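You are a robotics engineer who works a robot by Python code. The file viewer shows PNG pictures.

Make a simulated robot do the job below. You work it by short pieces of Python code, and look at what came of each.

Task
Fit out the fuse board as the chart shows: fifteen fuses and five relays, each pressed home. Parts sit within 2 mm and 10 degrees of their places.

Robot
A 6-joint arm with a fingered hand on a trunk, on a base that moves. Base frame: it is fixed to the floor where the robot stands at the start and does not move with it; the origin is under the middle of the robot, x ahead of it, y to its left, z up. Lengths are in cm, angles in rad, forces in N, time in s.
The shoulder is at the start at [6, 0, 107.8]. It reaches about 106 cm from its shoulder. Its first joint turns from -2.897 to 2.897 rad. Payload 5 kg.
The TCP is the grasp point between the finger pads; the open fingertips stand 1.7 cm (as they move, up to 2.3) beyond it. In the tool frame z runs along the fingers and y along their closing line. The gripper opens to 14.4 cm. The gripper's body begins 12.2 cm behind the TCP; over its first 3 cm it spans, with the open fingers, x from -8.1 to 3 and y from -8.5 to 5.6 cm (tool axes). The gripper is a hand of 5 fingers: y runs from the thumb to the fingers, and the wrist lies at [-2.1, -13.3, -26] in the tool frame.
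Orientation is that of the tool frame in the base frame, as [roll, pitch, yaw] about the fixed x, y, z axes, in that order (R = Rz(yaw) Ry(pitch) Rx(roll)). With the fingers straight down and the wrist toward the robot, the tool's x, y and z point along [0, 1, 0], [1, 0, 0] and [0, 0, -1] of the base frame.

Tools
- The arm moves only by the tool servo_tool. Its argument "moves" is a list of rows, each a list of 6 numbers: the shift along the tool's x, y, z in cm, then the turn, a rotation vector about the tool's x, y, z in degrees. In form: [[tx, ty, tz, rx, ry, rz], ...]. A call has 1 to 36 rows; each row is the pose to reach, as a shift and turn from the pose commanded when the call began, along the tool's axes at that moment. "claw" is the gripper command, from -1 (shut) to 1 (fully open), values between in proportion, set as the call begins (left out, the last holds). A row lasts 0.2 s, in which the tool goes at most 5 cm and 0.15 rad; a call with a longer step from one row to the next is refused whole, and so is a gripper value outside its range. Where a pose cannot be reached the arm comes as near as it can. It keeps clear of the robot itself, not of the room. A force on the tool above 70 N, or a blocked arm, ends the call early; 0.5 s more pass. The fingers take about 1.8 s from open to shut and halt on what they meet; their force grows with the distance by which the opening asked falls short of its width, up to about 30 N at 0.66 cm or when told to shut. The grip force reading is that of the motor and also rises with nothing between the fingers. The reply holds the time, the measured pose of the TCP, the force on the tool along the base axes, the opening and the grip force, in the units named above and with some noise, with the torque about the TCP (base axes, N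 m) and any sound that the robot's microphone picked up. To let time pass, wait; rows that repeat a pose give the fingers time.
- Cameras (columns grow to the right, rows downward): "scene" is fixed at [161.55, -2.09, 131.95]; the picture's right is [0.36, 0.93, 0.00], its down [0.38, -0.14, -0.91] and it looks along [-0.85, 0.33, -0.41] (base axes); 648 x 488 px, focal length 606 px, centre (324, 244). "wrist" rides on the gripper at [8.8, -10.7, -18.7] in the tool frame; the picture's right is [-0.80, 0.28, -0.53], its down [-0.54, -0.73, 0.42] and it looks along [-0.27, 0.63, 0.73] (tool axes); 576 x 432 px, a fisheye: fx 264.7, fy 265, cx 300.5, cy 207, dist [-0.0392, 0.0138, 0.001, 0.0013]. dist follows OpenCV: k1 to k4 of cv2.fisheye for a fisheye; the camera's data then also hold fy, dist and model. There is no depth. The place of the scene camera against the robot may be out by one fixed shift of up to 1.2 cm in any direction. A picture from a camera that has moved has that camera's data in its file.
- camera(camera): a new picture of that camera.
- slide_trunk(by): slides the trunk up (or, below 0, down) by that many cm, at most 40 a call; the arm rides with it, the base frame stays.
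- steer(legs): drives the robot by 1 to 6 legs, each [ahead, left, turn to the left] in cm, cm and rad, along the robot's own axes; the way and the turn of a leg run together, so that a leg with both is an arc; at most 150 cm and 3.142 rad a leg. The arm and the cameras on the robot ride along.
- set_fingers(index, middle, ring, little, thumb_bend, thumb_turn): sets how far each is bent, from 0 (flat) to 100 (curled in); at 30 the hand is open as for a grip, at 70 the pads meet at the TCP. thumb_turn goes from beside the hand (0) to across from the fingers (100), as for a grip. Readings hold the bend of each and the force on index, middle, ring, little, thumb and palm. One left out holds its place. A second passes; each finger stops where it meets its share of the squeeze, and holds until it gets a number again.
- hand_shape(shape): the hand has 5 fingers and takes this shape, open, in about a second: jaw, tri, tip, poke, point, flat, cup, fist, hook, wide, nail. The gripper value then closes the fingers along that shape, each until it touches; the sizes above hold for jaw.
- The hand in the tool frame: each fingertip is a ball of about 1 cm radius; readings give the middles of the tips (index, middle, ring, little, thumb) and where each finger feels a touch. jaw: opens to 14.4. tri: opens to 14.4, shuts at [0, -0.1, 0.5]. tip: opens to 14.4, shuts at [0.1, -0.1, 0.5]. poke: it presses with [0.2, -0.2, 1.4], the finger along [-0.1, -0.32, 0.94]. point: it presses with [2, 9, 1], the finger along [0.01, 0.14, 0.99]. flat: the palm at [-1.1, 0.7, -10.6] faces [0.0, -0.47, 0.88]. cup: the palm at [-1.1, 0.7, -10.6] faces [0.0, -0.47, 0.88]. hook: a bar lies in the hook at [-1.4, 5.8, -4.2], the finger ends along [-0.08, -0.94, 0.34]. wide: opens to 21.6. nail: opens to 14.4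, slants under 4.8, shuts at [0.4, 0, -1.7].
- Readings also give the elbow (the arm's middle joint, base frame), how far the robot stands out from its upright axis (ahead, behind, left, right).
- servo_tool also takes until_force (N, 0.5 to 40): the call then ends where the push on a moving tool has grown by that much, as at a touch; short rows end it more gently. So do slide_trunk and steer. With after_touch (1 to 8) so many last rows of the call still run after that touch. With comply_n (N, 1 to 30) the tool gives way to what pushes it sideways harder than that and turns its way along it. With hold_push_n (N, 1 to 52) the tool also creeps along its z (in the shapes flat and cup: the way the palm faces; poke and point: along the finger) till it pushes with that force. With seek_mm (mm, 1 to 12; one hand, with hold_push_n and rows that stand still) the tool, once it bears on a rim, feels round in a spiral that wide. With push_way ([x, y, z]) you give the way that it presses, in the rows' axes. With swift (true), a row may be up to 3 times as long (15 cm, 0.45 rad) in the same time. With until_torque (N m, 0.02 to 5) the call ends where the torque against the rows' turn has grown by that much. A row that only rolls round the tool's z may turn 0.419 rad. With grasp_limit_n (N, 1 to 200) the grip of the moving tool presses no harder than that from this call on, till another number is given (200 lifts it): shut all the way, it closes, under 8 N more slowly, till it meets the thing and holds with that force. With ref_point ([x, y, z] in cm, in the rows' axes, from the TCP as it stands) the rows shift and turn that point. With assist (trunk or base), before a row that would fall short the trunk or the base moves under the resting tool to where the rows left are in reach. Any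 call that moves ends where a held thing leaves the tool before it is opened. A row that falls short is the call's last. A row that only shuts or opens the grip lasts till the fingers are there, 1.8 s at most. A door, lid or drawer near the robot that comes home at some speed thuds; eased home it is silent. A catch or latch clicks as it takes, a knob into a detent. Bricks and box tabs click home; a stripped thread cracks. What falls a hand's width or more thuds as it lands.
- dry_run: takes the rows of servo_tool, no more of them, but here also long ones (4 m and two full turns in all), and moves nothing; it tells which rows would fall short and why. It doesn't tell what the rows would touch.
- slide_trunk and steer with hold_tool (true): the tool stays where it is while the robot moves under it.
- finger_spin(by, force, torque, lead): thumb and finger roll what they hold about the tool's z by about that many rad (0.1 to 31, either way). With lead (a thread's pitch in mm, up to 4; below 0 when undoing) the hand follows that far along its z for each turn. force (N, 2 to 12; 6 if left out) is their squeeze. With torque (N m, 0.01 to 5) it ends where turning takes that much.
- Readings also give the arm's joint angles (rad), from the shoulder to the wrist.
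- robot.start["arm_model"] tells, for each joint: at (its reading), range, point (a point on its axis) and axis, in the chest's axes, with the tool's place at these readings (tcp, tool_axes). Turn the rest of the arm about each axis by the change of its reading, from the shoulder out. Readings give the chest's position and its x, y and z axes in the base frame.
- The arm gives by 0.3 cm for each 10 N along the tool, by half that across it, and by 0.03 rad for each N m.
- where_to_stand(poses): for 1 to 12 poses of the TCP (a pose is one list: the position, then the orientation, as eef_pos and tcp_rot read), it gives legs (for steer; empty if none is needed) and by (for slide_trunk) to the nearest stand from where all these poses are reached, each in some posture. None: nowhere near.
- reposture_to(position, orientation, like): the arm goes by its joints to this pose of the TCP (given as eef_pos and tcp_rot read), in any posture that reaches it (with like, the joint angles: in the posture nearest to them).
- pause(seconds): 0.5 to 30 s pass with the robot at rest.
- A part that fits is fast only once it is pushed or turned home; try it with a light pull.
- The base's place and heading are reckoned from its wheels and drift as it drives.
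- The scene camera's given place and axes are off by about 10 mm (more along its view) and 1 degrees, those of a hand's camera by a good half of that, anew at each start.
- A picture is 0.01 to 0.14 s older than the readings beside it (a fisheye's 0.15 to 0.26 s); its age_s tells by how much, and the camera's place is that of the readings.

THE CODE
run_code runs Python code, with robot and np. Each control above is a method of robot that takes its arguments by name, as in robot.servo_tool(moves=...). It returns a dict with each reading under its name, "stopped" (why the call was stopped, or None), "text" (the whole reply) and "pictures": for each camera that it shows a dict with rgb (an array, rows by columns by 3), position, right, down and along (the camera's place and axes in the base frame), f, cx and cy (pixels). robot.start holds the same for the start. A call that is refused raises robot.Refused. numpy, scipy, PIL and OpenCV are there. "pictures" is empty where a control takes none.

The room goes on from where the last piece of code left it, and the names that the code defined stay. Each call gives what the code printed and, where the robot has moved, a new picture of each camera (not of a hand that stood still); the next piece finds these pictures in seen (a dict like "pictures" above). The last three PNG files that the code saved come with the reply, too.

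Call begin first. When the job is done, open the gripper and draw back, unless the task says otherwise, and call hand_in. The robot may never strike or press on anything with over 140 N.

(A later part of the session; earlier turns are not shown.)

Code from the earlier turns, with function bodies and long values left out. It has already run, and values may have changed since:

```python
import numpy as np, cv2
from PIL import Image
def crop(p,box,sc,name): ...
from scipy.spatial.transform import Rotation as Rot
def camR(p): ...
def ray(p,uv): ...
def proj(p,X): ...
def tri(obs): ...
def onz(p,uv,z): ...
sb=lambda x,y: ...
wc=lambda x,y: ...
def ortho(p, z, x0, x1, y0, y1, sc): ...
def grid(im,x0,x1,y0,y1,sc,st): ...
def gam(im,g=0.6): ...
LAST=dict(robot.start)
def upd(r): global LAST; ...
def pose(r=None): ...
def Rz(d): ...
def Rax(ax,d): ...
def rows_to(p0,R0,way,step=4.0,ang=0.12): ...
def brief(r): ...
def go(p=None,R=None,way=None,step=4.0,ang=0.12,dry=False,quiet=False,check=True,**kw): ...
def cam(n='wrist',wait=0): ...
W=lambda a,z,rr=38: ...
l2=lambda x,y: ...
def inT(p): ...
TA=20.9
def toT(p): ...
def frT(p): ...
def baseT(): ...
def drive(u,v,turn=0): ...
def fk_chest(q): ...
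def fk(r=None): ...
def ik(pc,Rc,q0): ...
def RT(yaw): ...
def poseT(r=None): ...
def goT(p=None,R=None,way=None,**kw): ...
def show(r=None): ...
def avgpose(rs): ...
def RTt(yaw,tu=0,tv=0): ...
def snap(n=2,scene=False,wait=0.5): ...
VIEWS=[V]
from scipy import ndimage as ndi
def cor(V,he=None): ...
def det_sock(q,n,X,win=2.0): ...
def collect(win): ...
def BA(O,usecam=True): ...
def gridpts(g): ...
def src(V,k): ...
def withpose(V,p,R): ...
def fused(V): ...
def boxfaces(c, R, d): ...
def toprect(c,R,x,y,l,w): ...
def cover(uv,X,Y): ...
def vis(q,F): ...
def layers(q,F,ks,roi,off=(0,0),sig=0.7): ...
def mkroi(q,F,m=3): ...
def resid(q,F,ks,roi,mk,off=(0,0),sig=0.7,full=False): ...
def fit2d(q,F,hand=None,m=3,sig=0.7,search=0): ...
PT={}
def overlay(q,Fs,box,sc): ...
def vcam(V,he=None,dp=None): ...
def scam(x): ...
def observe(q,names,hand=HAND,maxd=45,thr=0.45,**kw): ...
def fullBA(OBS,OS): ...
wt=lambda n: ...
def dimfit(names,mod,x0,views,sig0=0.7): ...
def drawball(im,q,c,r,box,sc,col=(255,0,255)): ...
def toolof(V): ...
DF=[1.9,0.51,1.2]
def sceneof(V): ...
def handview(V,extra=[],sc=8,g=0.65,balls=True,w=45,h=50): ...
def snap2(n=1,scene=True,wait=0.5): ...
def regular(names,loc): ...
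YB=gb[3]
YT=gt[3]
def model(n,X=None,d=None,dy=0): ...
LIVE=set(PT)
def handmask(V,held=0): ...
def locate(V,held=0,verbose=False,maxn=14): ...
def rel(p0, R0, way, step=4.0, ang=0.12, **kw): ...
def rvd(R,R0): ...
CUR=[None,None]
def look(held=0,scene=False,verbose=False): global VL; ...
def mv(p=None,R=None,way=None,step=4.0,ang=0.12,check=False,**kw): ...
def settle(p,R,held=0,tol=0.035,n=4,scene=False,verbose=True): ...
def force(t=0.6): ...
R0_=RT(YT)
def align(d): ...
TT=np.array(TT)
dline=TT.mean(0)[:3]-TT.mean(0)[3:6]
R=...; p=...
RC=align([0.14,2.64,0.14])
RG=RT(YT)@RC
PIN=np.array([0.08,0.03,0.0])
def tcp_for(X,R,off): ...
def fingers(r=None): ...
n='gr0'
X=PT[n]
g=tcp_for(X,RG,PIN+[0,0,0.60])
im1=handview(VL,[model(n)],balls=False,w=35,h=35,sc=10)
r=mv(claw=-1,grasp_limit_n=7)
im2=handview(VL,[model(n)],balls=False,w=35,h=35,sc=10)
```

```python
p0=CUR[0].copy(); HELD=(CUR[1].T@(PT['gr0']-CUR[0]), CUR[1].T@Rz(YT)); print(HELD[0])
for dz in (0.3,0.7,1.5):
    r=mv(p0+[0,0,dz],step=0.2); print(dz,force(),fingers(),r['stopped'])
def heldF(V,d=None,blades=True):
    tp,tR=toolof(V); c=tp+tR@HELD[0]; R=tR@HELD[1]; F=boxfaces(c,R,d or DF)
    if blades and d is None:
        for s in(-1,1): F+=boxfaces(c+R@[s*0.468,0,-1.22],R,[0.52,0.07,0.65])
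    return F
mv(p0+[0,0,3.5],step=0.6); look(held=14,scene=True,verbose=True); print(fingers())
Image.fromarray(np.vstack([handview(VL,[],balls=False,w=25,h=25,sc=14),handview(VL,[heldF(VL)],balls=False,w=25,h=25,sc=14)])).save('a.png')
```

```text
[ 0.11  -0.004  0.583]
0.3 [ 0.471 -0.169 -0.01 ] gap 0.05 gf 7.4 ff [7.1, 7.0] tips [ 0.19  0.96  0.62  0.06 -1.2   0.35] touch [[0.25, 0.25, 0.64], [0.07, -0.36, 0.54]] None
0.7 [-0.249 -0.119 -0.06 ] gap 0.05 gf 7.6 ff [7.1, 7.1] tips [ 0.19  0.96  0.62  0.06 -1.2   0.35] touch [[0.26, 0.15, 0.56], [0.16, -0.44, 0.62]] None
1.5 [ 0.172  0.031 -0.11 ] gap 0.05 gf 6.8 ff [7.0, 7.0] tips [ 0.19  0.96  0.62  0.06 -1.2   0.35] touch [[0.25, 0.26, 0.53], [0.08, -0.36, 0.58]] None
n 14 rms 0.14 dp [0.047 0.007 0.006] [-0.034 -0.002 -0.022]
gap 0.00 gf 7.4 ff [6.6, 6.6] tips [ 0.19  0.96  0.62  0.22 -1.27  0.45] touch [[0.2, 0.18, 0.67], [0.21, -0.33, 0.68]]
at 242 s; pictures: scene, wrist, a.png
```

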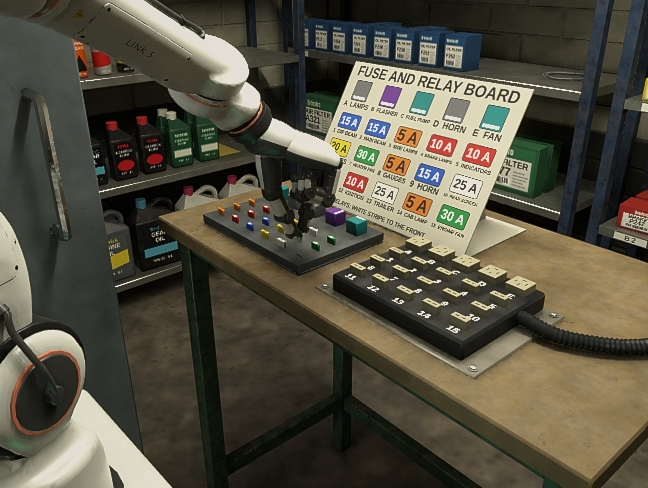

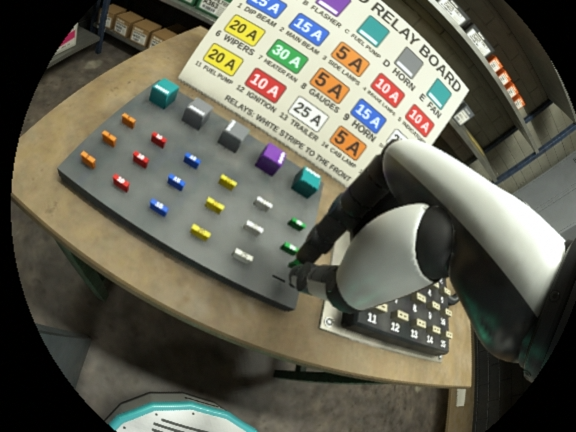

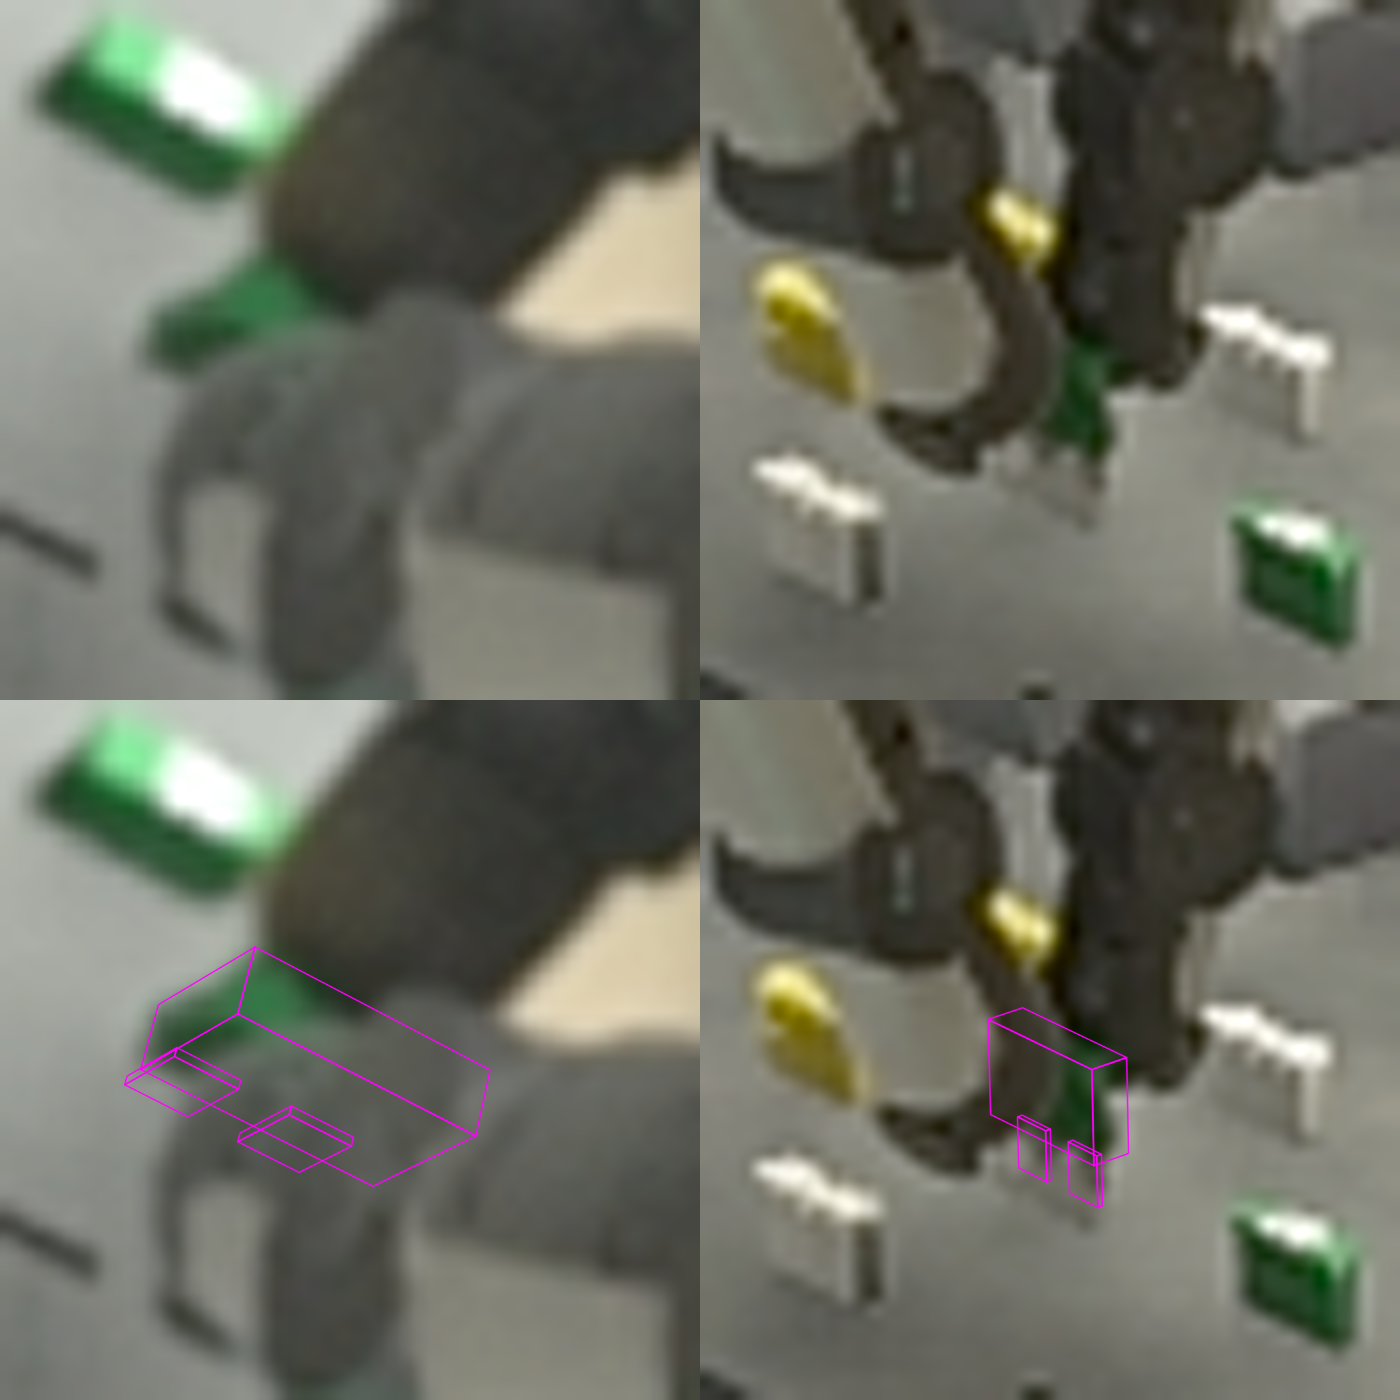

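```python
def RGy(y): return RT(YB+y)@RC
mv(way=[([40,10,97],RGy(0)),([70,6,97],RGy(0)),([80,6,93],RGy(0))],check=True); print(fingers())
INS=[];ims=[]
for y in(0,-55,35):
    mv([80,6,93],RGy(y),check=True); VL=snap2(2,True); CUR[0],CUR[1]=locate(VL,14,True); INS.append(VL); print(fingers())
    ims.append(np.hstack([handview(VL,[],balls=False,w=20,h=20,sc=10),handview(VL,[heldF(VL)],balls=False,w=20,h=20,sc=10)]))
Image.fromarray(np.vstack(ims)).save('a.png')
```

```text
gap 0.00 gf 7.1 ff [0.0, 0.0] tips [ 0.27  0.67  0.47  0.09 -1.01  0.4 ] touch None
n 13 rms 0.04 dp [-0.036 -0.004  0.015] [-0.007 -0.009  0.019]
gap 0.00 gf 7.0 ff [0.0, 0.0] tips [ 0.27  0.67  0.47  0.09 -1.01  0.4 ] touch None
n 8 rms 0.07 dp [ 0.023  0.046 -0.014] [-0.01   0.005 -0.012]
gap 0.00 gf 6.3 ff [0.0, 0.0] tips [ 0.27  0.67  0.47  0.09 -1.01  0.4 ] touch None
n 4 rms 0.03 dp [-0.026 -0.036 -0.009] [-0.001 -0.007  0.011]
gap 0.00 gf 7.1 ff [0.1, 0.0] tips [ 0.27  0.67  0.47  0.09 -1.01  0.4 ] touch None
at 255 s; pictures: scene, wrist, a.png
```

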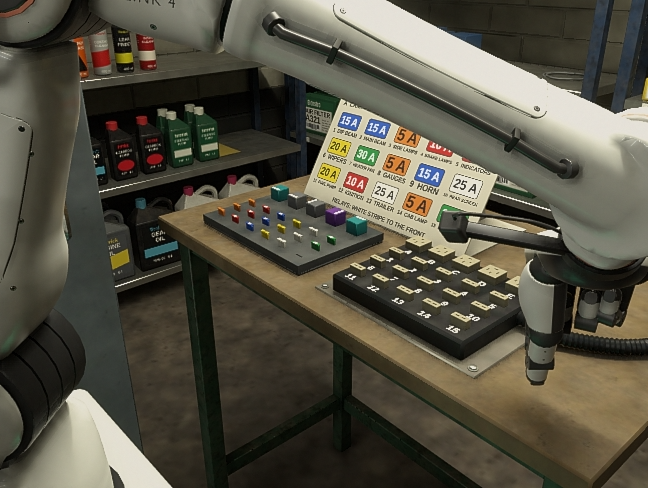

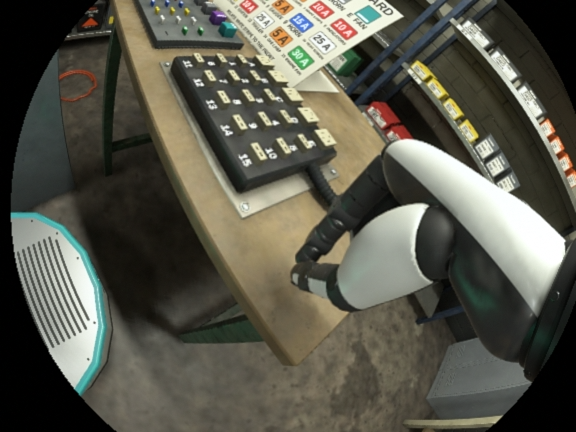

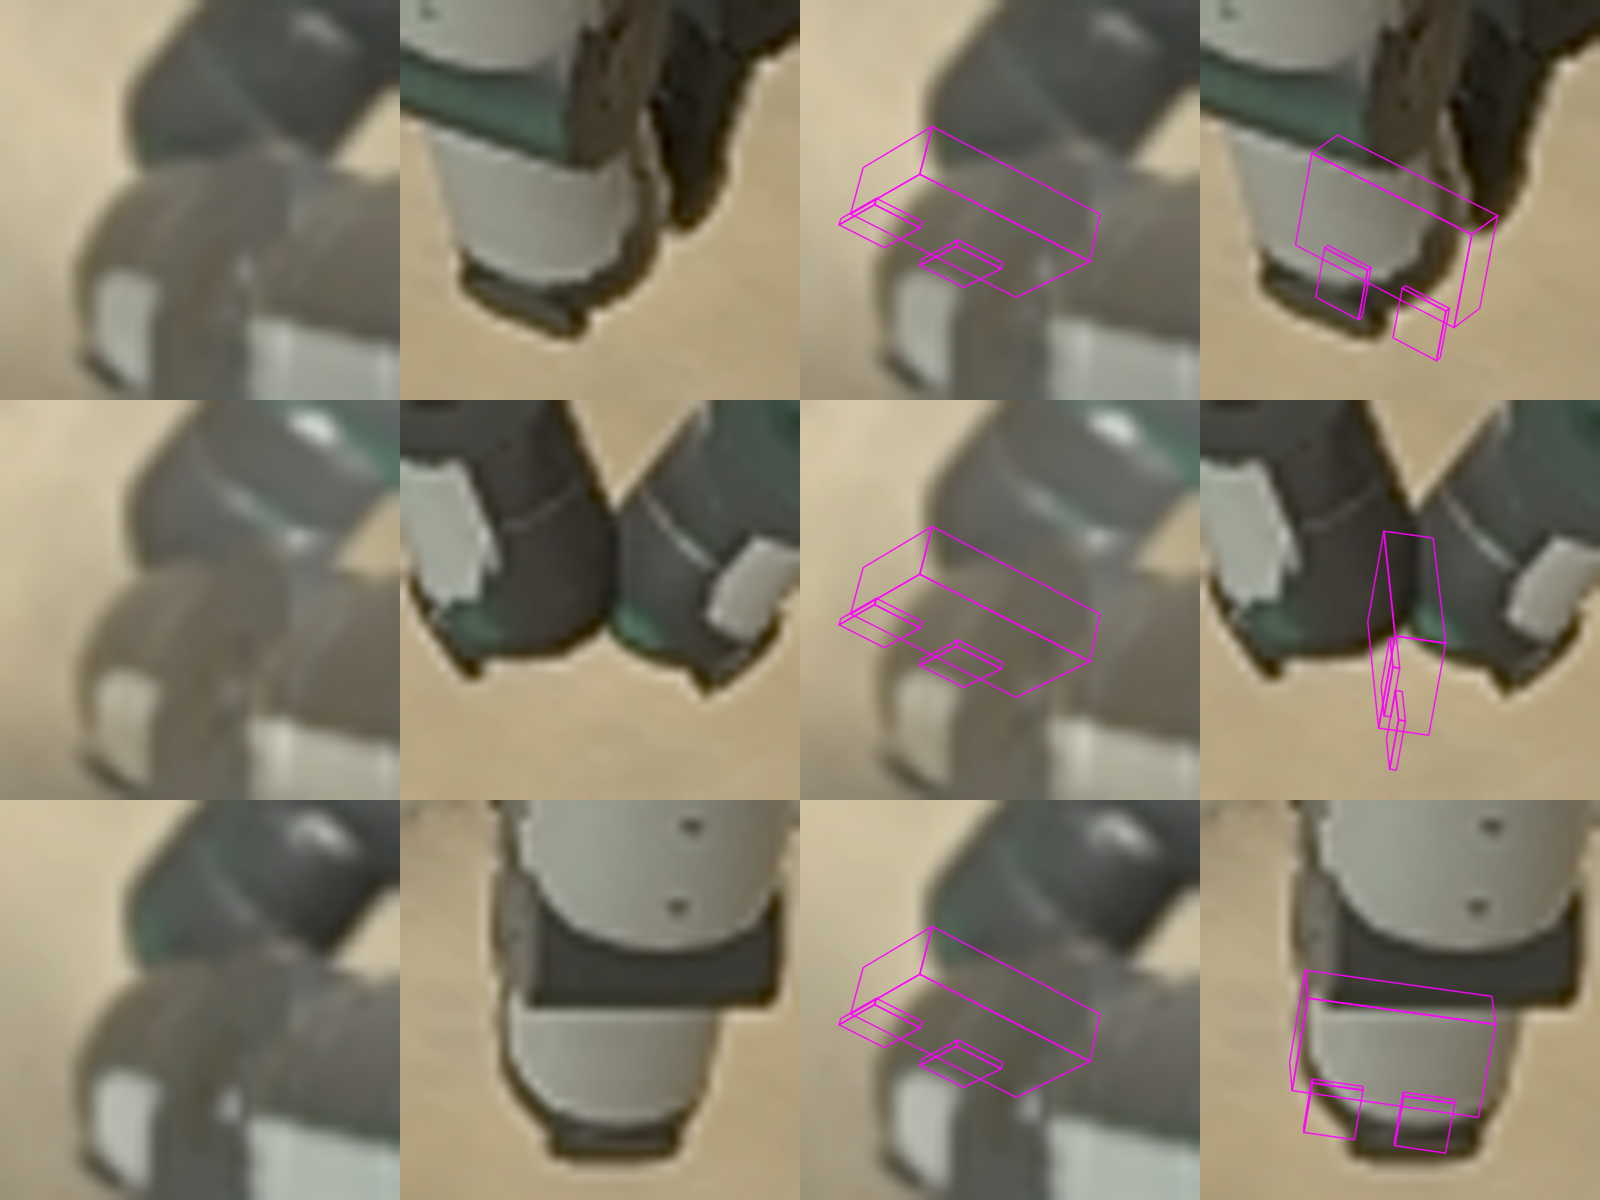

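```python
mv(way=[([75,6,100],RGy(0)),([50,10,104],RGy(0))],check=True,claw=-0.6)
look(scene=True); V1=VL
Image.fromarray(gam(V1['rgb'],0.75)).resize((1440,1080),Image.LANCZOS).save('a.png')
Image.fromarray(gam(V1['scene'],0.75)).resize((1620,1220),Image.LANCZOS).save('b.png')
```

```text
at 259 s; pictures: scene, wrist, a.png, b.png
```

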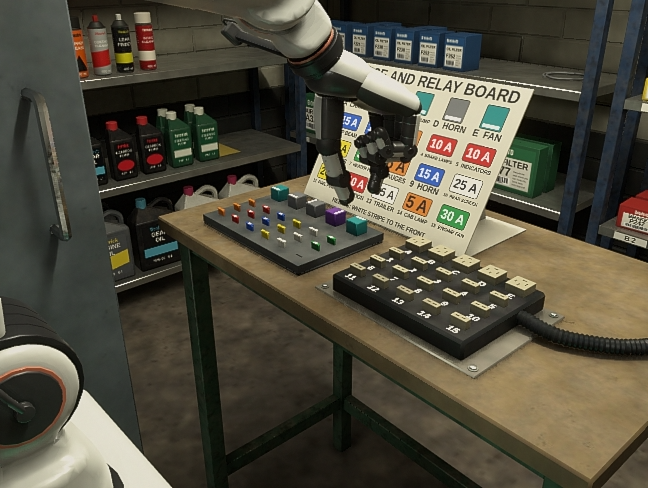

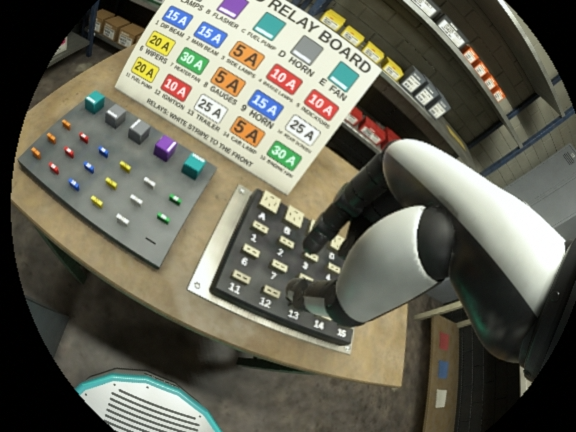

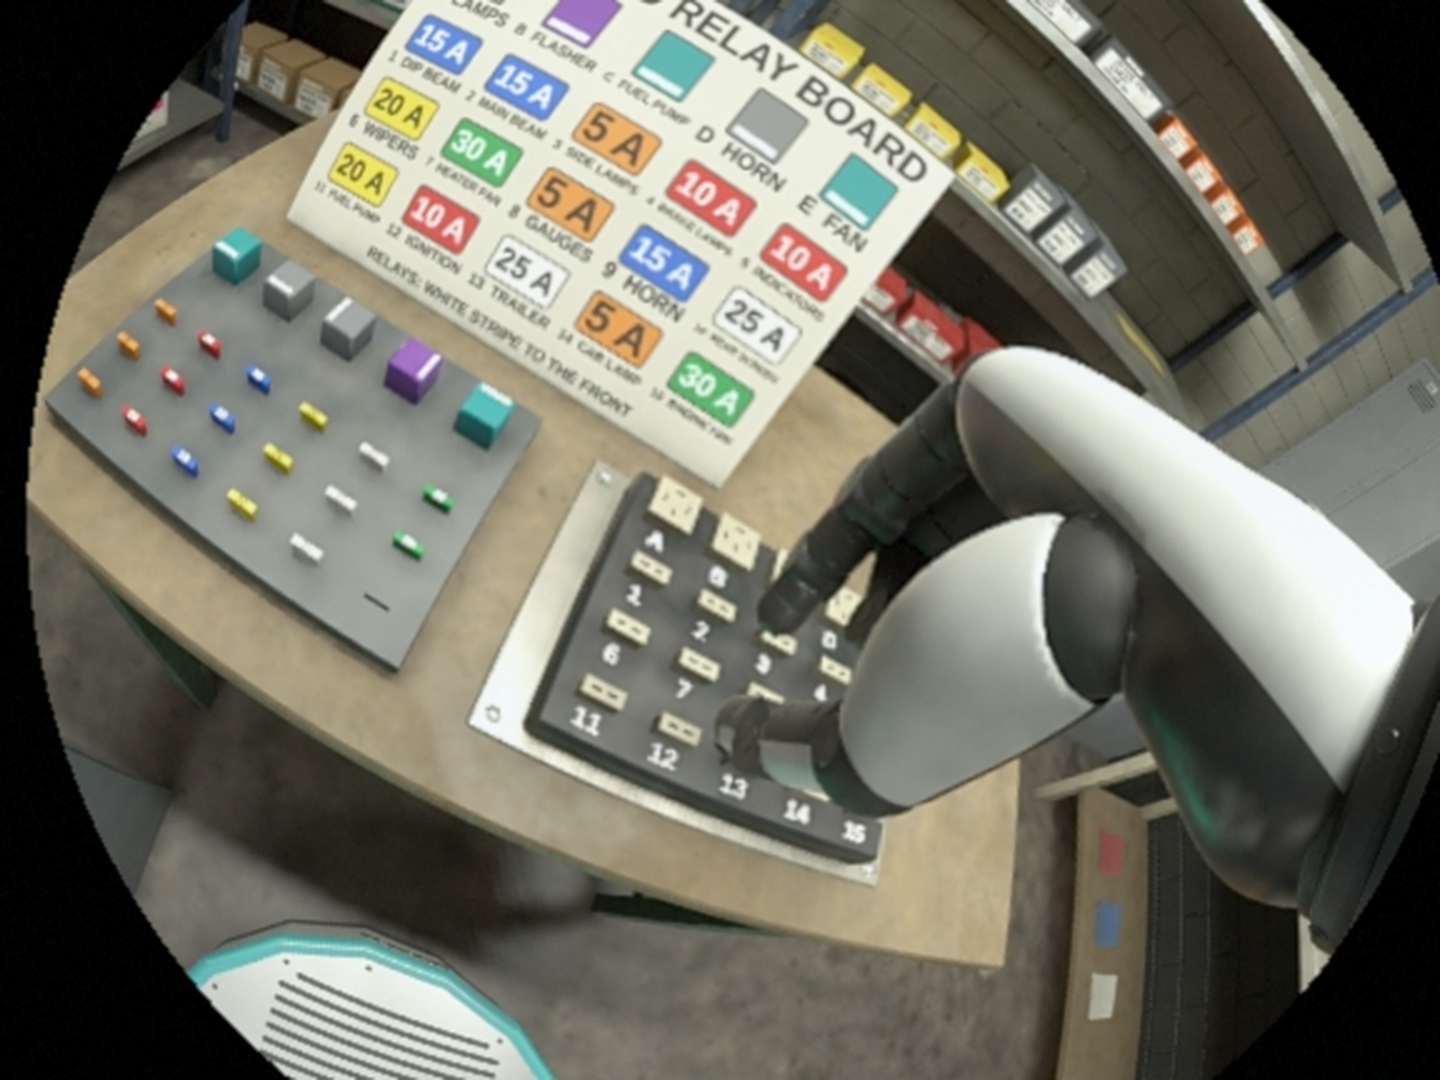

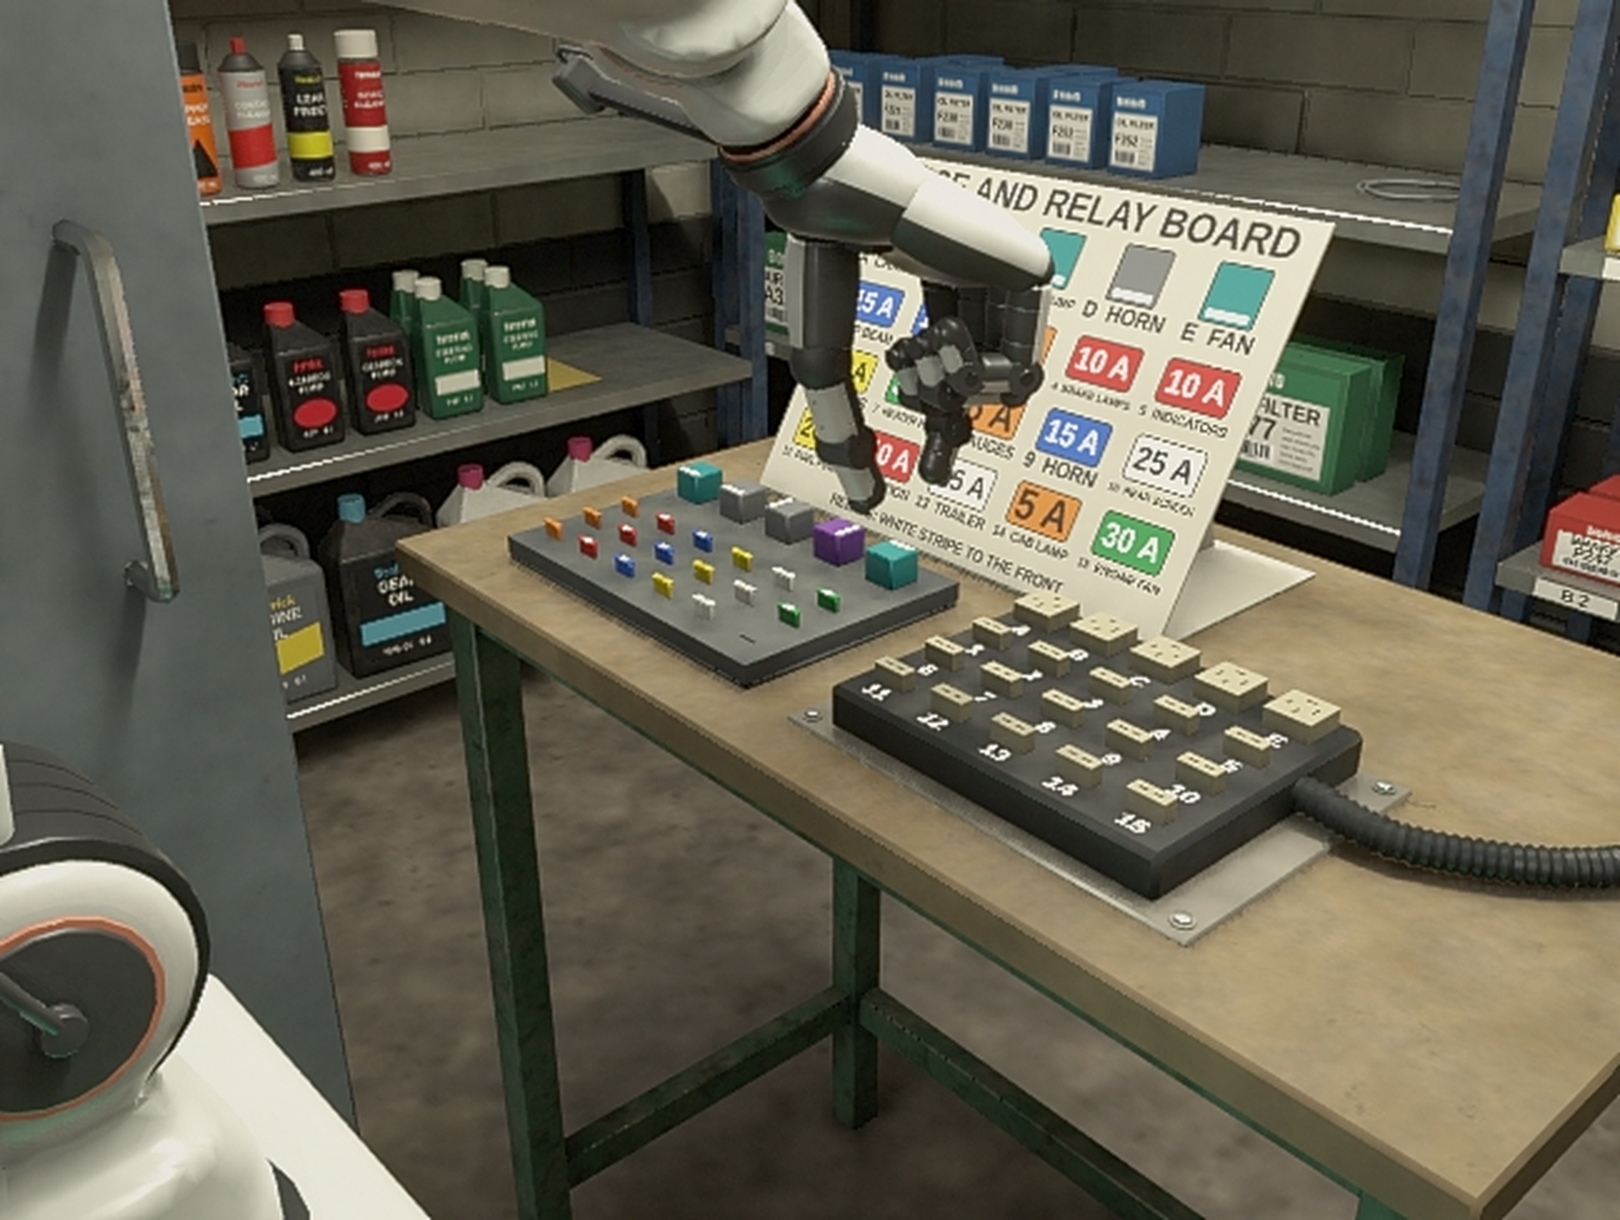

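```python
def greens(im,th=18):
    f=im.astype(float); s=f[...,1]-np.maximum(f[...,0],f[...,2]); lab,k=ndi.label(s>th); out=[]
    for j,sl in enumerate(ndi.find_objects(lab)):
        m=lab[sl]==j+1
        if m.sum()<60: out.append((int(sl[1].start+m.shape[1]/2),int(sl[0].start+m.shape[0]/2),int(m.sum()),int(s[sl][m].max())))
    return out
SRCH=[]
for P,R in [([62,20,108],RTt(0,-20,0)),([62,-2,100],RTt(0,-25,0)),([75,0,102],RTt(-30,-15,0))]:
    try:
        mv(P,R,check=True); V=snap2(3,False); SRCH.append(V)
    except Exception as e: print(e)
for i,V in enumerate(SRCH): Image.fromarray(gam(V['rgb'],0.6)).resize((1440,1080),Image.LANCZOS).save('l%d.png'%i)
```

```text
at 269 s; pictures: scene, wrist, l0.png, l1.png, l2.png
```

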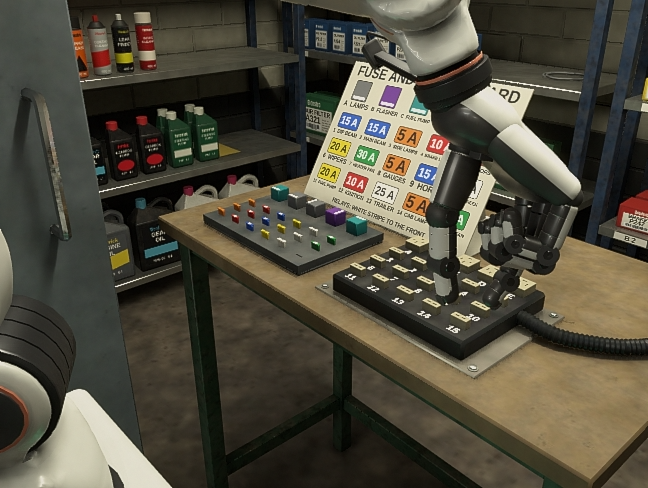

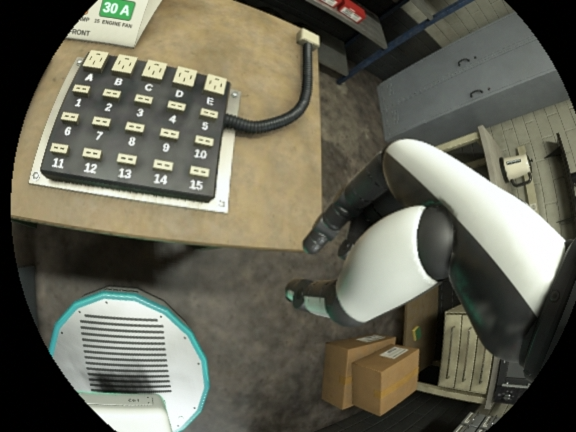

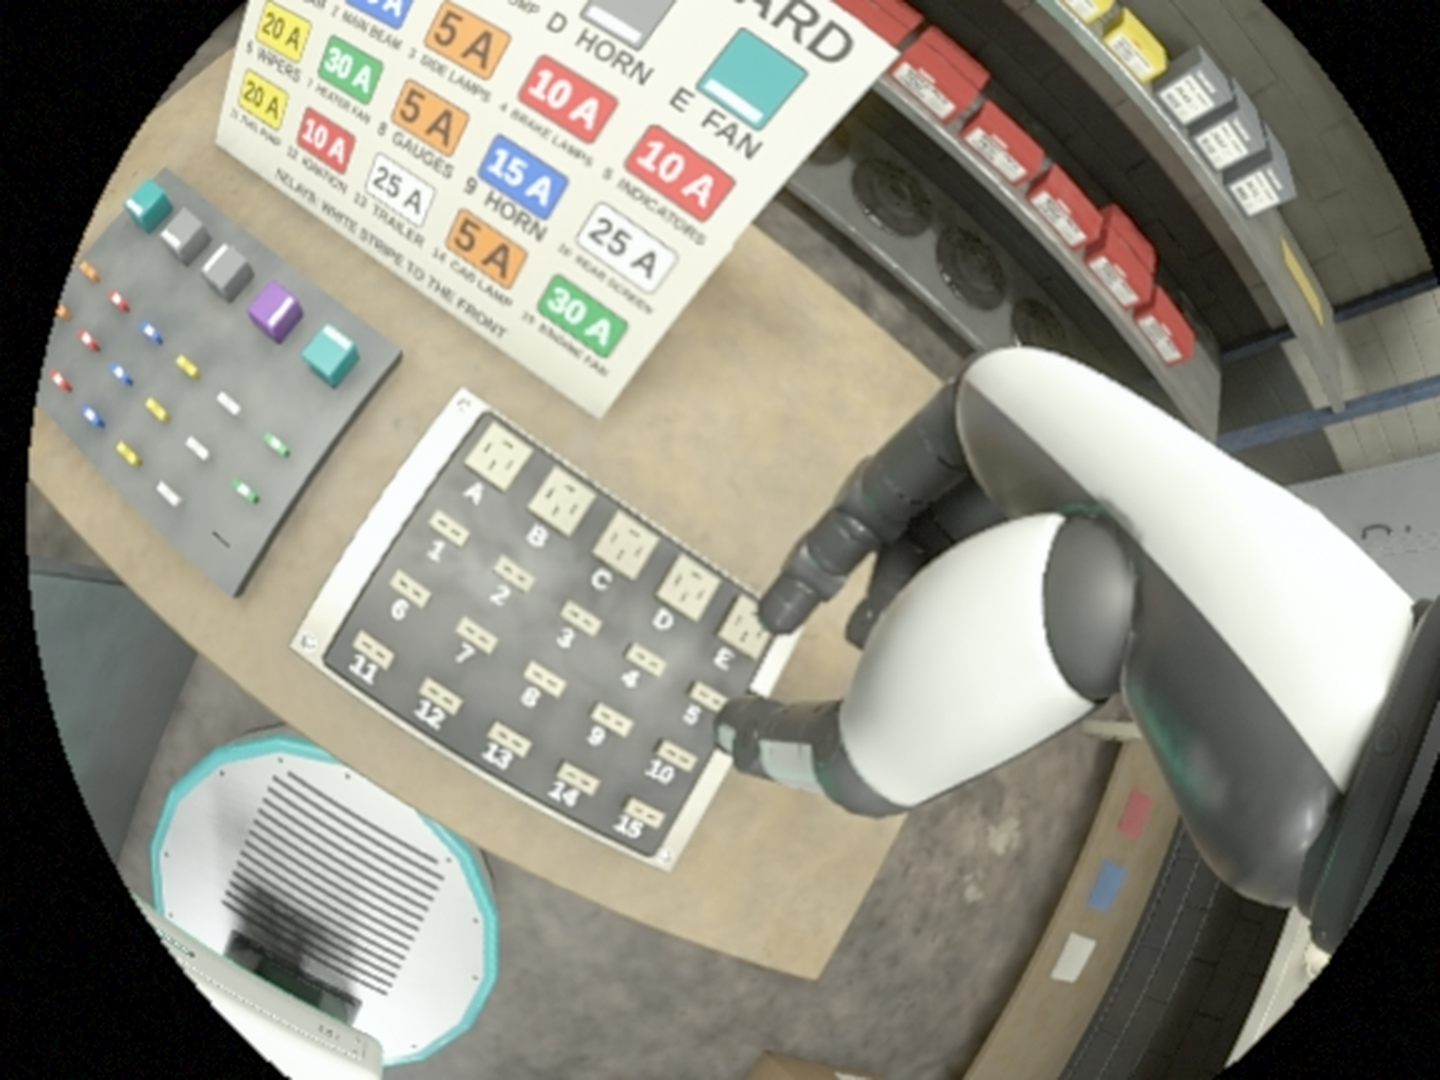

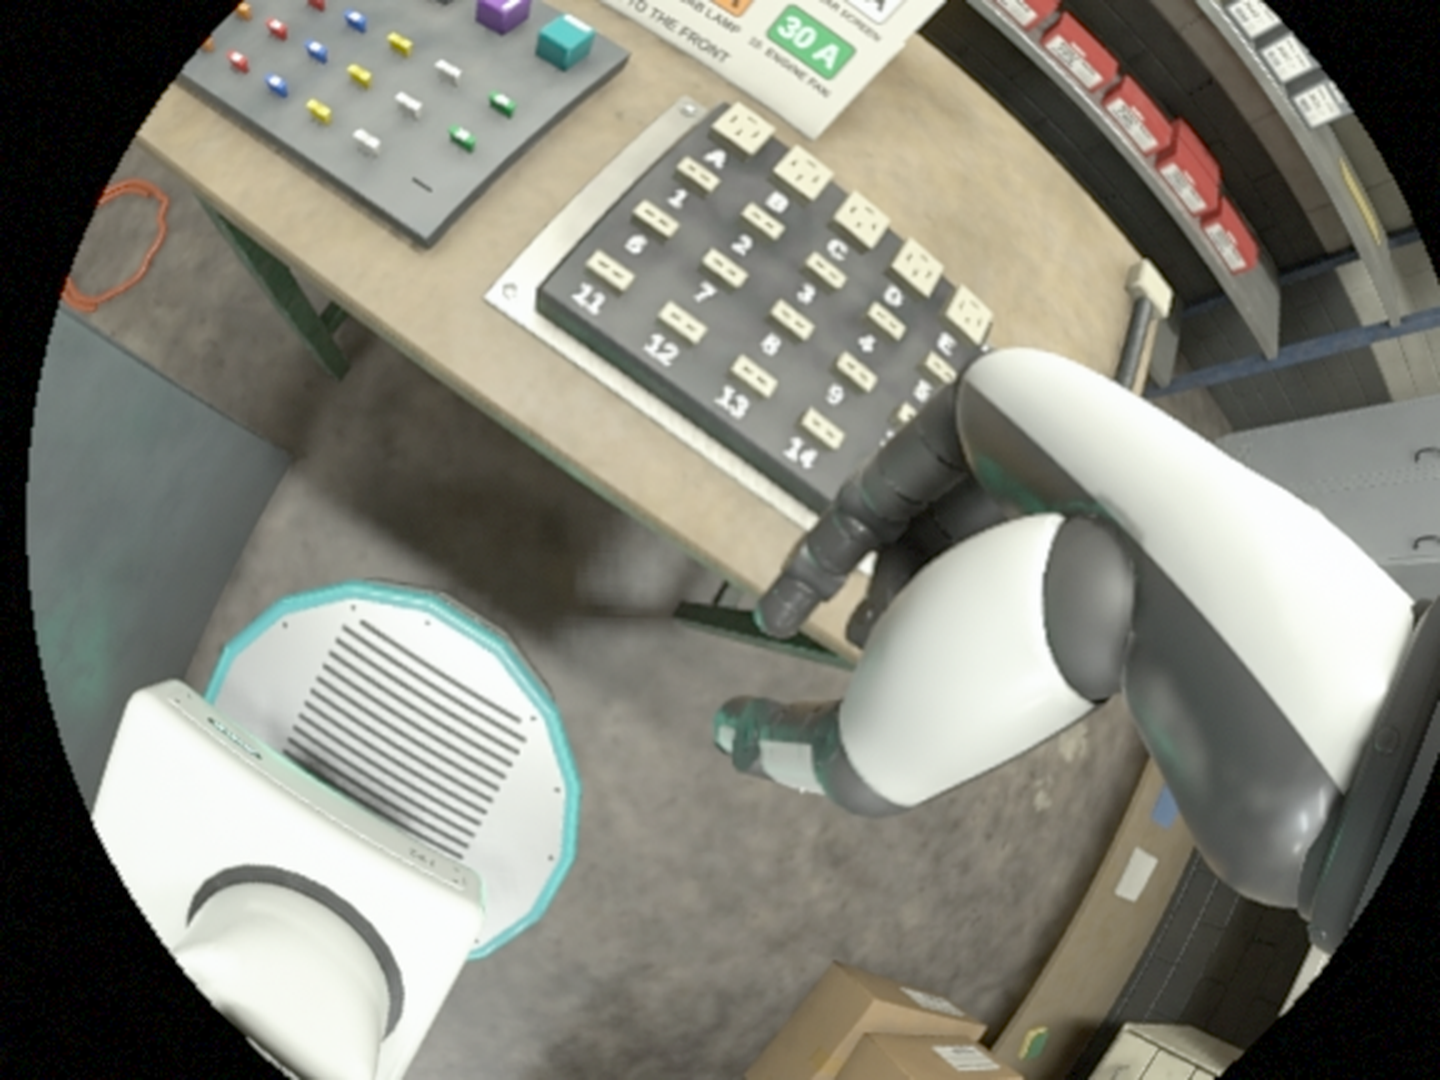

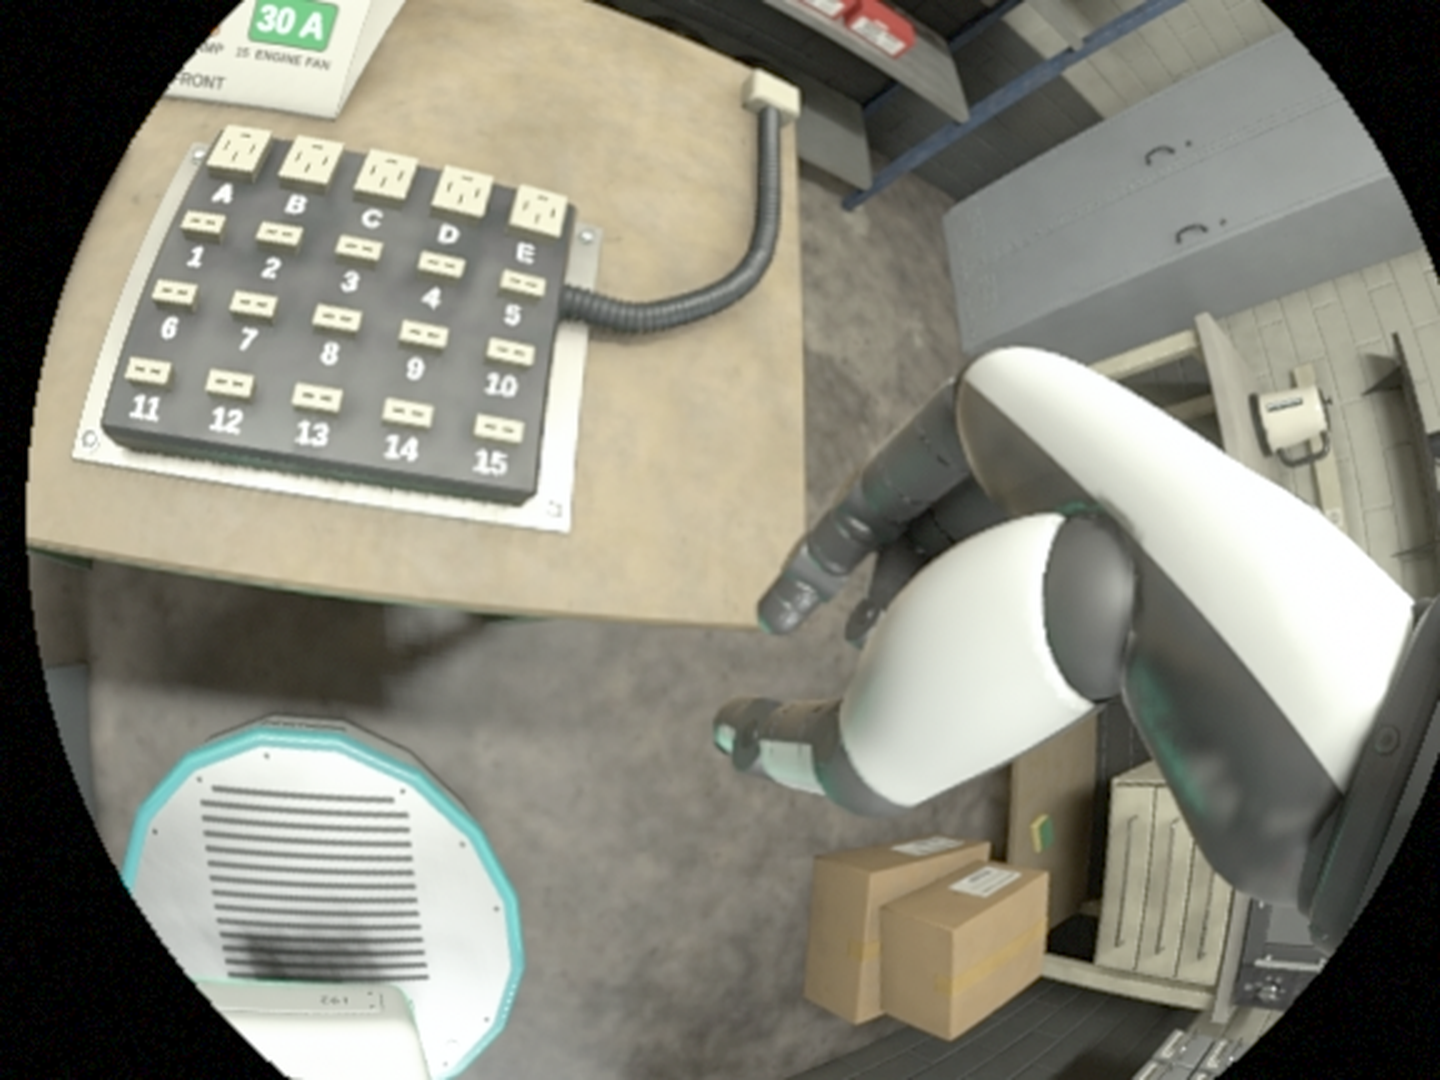

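```python
def gmap(im):
    f=cv2.GaussianBlur(im.astype(np.float32),(0,0),0.8); s=(f[...,1]-np.maximum(f[...,0],f[...,2]))/(f[...,1]+25)
    o=gam(im,0.7)//2; o[s>0.06]=(0,255,0); o[s>0.2]=(255,0,0); return o
ims=[gmap(V['rgb']) for V in SRCH+[V1,INS[0],INS[2]]]
Image.fromarray(np.vstack([np.hstack(ims[:3]),np.hstack(ims[3:])])).save('a.png')
sc_now=np.mean([robot.camera(camera='scene')['pictures']['scene']['rgb'] for i in range(4)],0).astype(np.uint8)
Image.fromarray(np.hstack([gmap(sc_now),gmap(VIEWS[14]['scene'])])).save('b.png')
```

```text
at 269 s; pictures: a.png, b.png
```

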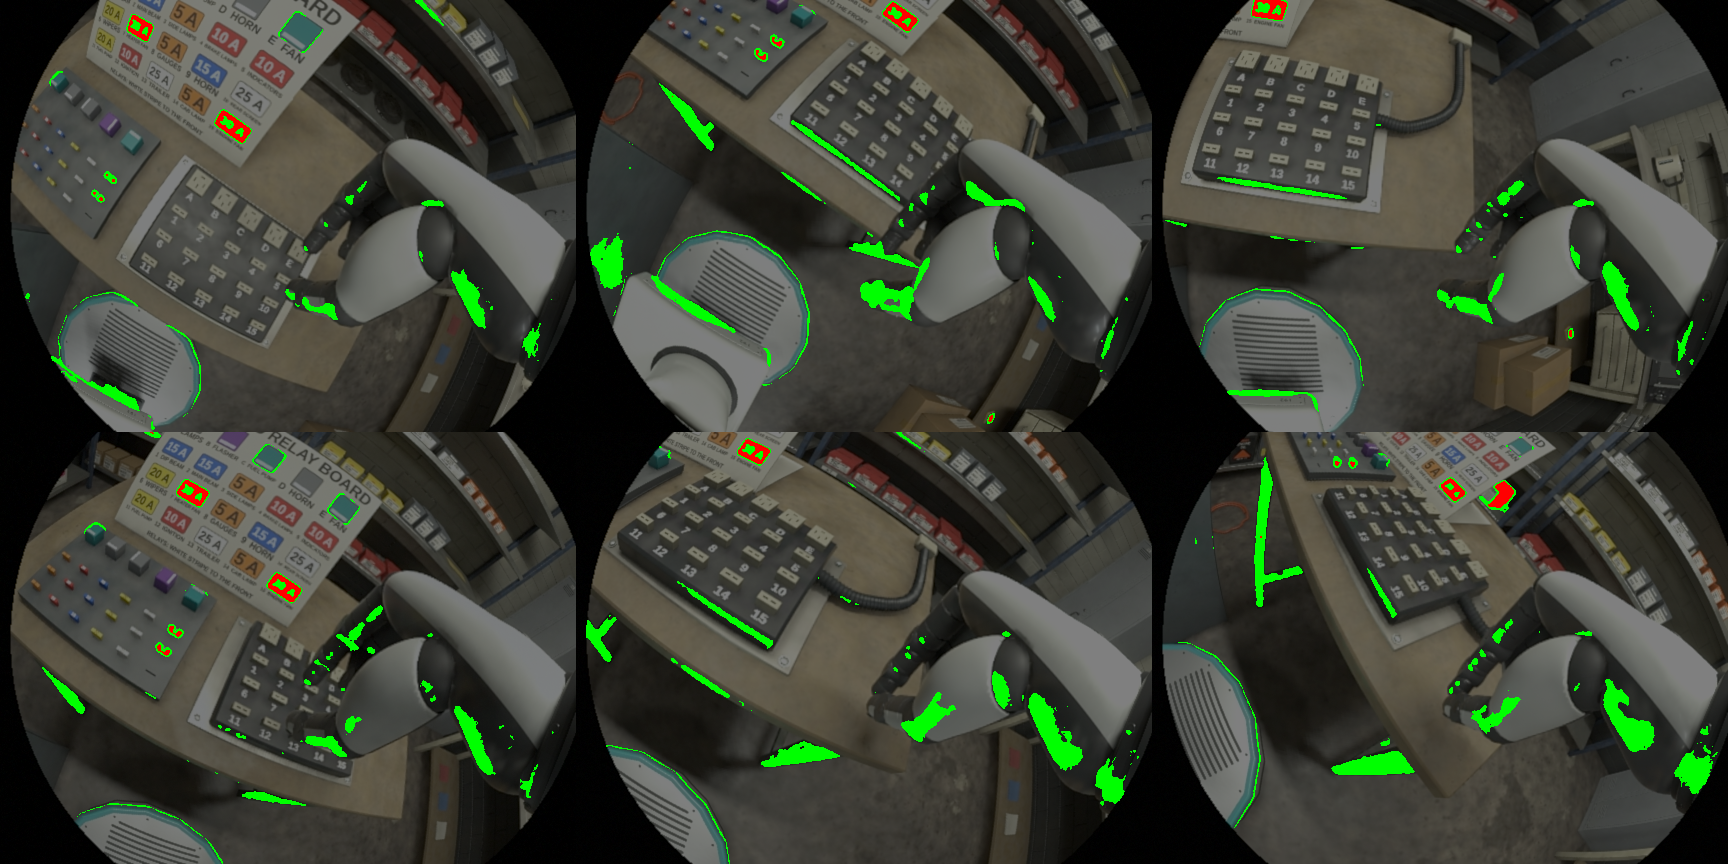

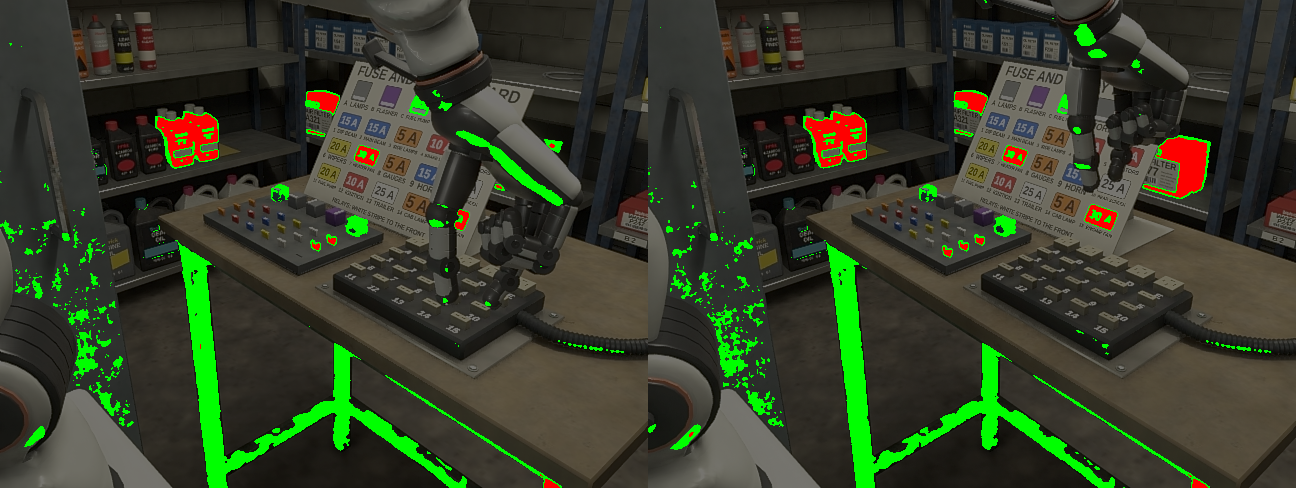

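```python
def zoom(V,c,extra=[],w=20,sc=10,g=0.65):
    out=[]
    for q in([vcam(V),sceneof(V)] if 'scene' in V else [vcam(V)]):
        q=dict(q); q['rgb']=gam(q['rgb'],g); k=proj(q,c)[0].astype(int); box=(k[0]-w,k[1]-w,k[0]+w,k[1]+w); out.append(overlay(q,extra,box,sc))
    return np.hstack(out)
RC=align([0.14,2.64,0.09]); RG=RT(YT)@RC
mv(way=[([60,8,102],RGy(0)),([30,10,97],RG)],check=True,claw=-0.84)
n='ye0'; X=PT[n]; LIVE.discard(n)
g=tcp_for(X,RG,PIN+[0,-0.05,0.60]); print(g)
look(); mv(g+[0,0,3],RG)
settle(g+[0,0,1.6],RG)
mv(g+[0,0,0.3],RG,step=0.5); settle(g+[0,0,0.02],RG,scene=True,tol=0.05); print(force(),fingers())
r=mv(claw=-1,grasp_limit_n=2); print(r['clock'],force(0.5),fingers())
look(scene=True); HELD=(CUR[1].T@(PT[n]-CUR[0]), CUR[1].T@Rz(YT)); print(HELD[0])
ims=[zoom(VL,X,[heldF(VL)])]
r=mv(CUR[0]+[0,0,0.4],step=0.2); print(r['clock'],r['ft_force'],r['stopped'])
for t in(0.5,5,10,15):
    print(force(t),LAST['clock'],fingers()); look(14,True); ims.append(zoom(VL,X,[heldF(VL)]))
r=mv(claw=-0.84); look(14,True); ims.append(zoom(VL,X,[model(n)])); print(fingers())
Image.fromarray(np.vstack([np.hstack(ims[i:i+2]) for i in(0,2,4)])).save('a.png')
```

```text
[25.987 11.094 89.934]
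settle 3 [-0.014 -0.049 -0.033] [-0.04 -0.27  0.11] 13 0.1
settle 3 [ 0.015 -0.084  0.013] [-0.12  0.08  0.32] 13 0.09
[-0.296 -0.187  0.12 ] gap 0.90 gf 0.1 ff [0.0, 0.0] tips [ 0.06  1.55  0.52  0.   -1.71  0.56] touch None
283.4 [-0.179 -0.328 -0.11 ] gap 0.31 gf 2.3 ff [2.3, 2.3] tips [ 0.2   1.06  0.56  0.05 -1.27  0.42] touch [[0.06, 0.19, 0.62], [0.1, -0.31, 0.58]]
[0.098 0.066 0.64 ]
285.3 [0.6, 0.3, 0.1] None
[ 0.074 -0.478 -0.53 ] 285.8 gap 0.31 gf 2.5 ff [2.2, 2.3] tips [ 0.2   1.06  0.56  0.05 -1.27  0.42] touch [[0.06, 0.17, 0.6], [0.09, -0.28, 0.65]]
[0.049 0.045 0.06 ] 291.3 gap 0.31 gf 2.0 ff [2.2, 2.3] tips [ 0.2   1.06  0.56  0.05 -1.27  0.42] touch [[0.09, 0.26, 0.53], [0.12, -0.28, 0.65]]
[ 0.008 -0.035  0.02 ] 301.8 gap 0.31 gf 2.5 ff [2.2, 2.3] tips [ 0.2   1.06  0.56  0.05 -1.27  0.42] touch [[0.06, 0.2, 0.67], [0.07, -0.29, 0.64]]
[-0.077 -0.035 -0.06 ] 317.4 gap 0.31 gf 2.3 ff [2.1, 2.2] tips [ 0.2   1.06  0.56  0.05 -1.27  0.42] touch [[0.12, 0.18, 0.66], [0.09, -0.29, 0.58]]
gap 1.32 gf 0.0 ff [0.1, 0.1] tips [ 0.09  1.58  0.47 -0.04 -1.7   0.34] touch None
at 320 s; pictures: scene, wrist, a.png
```

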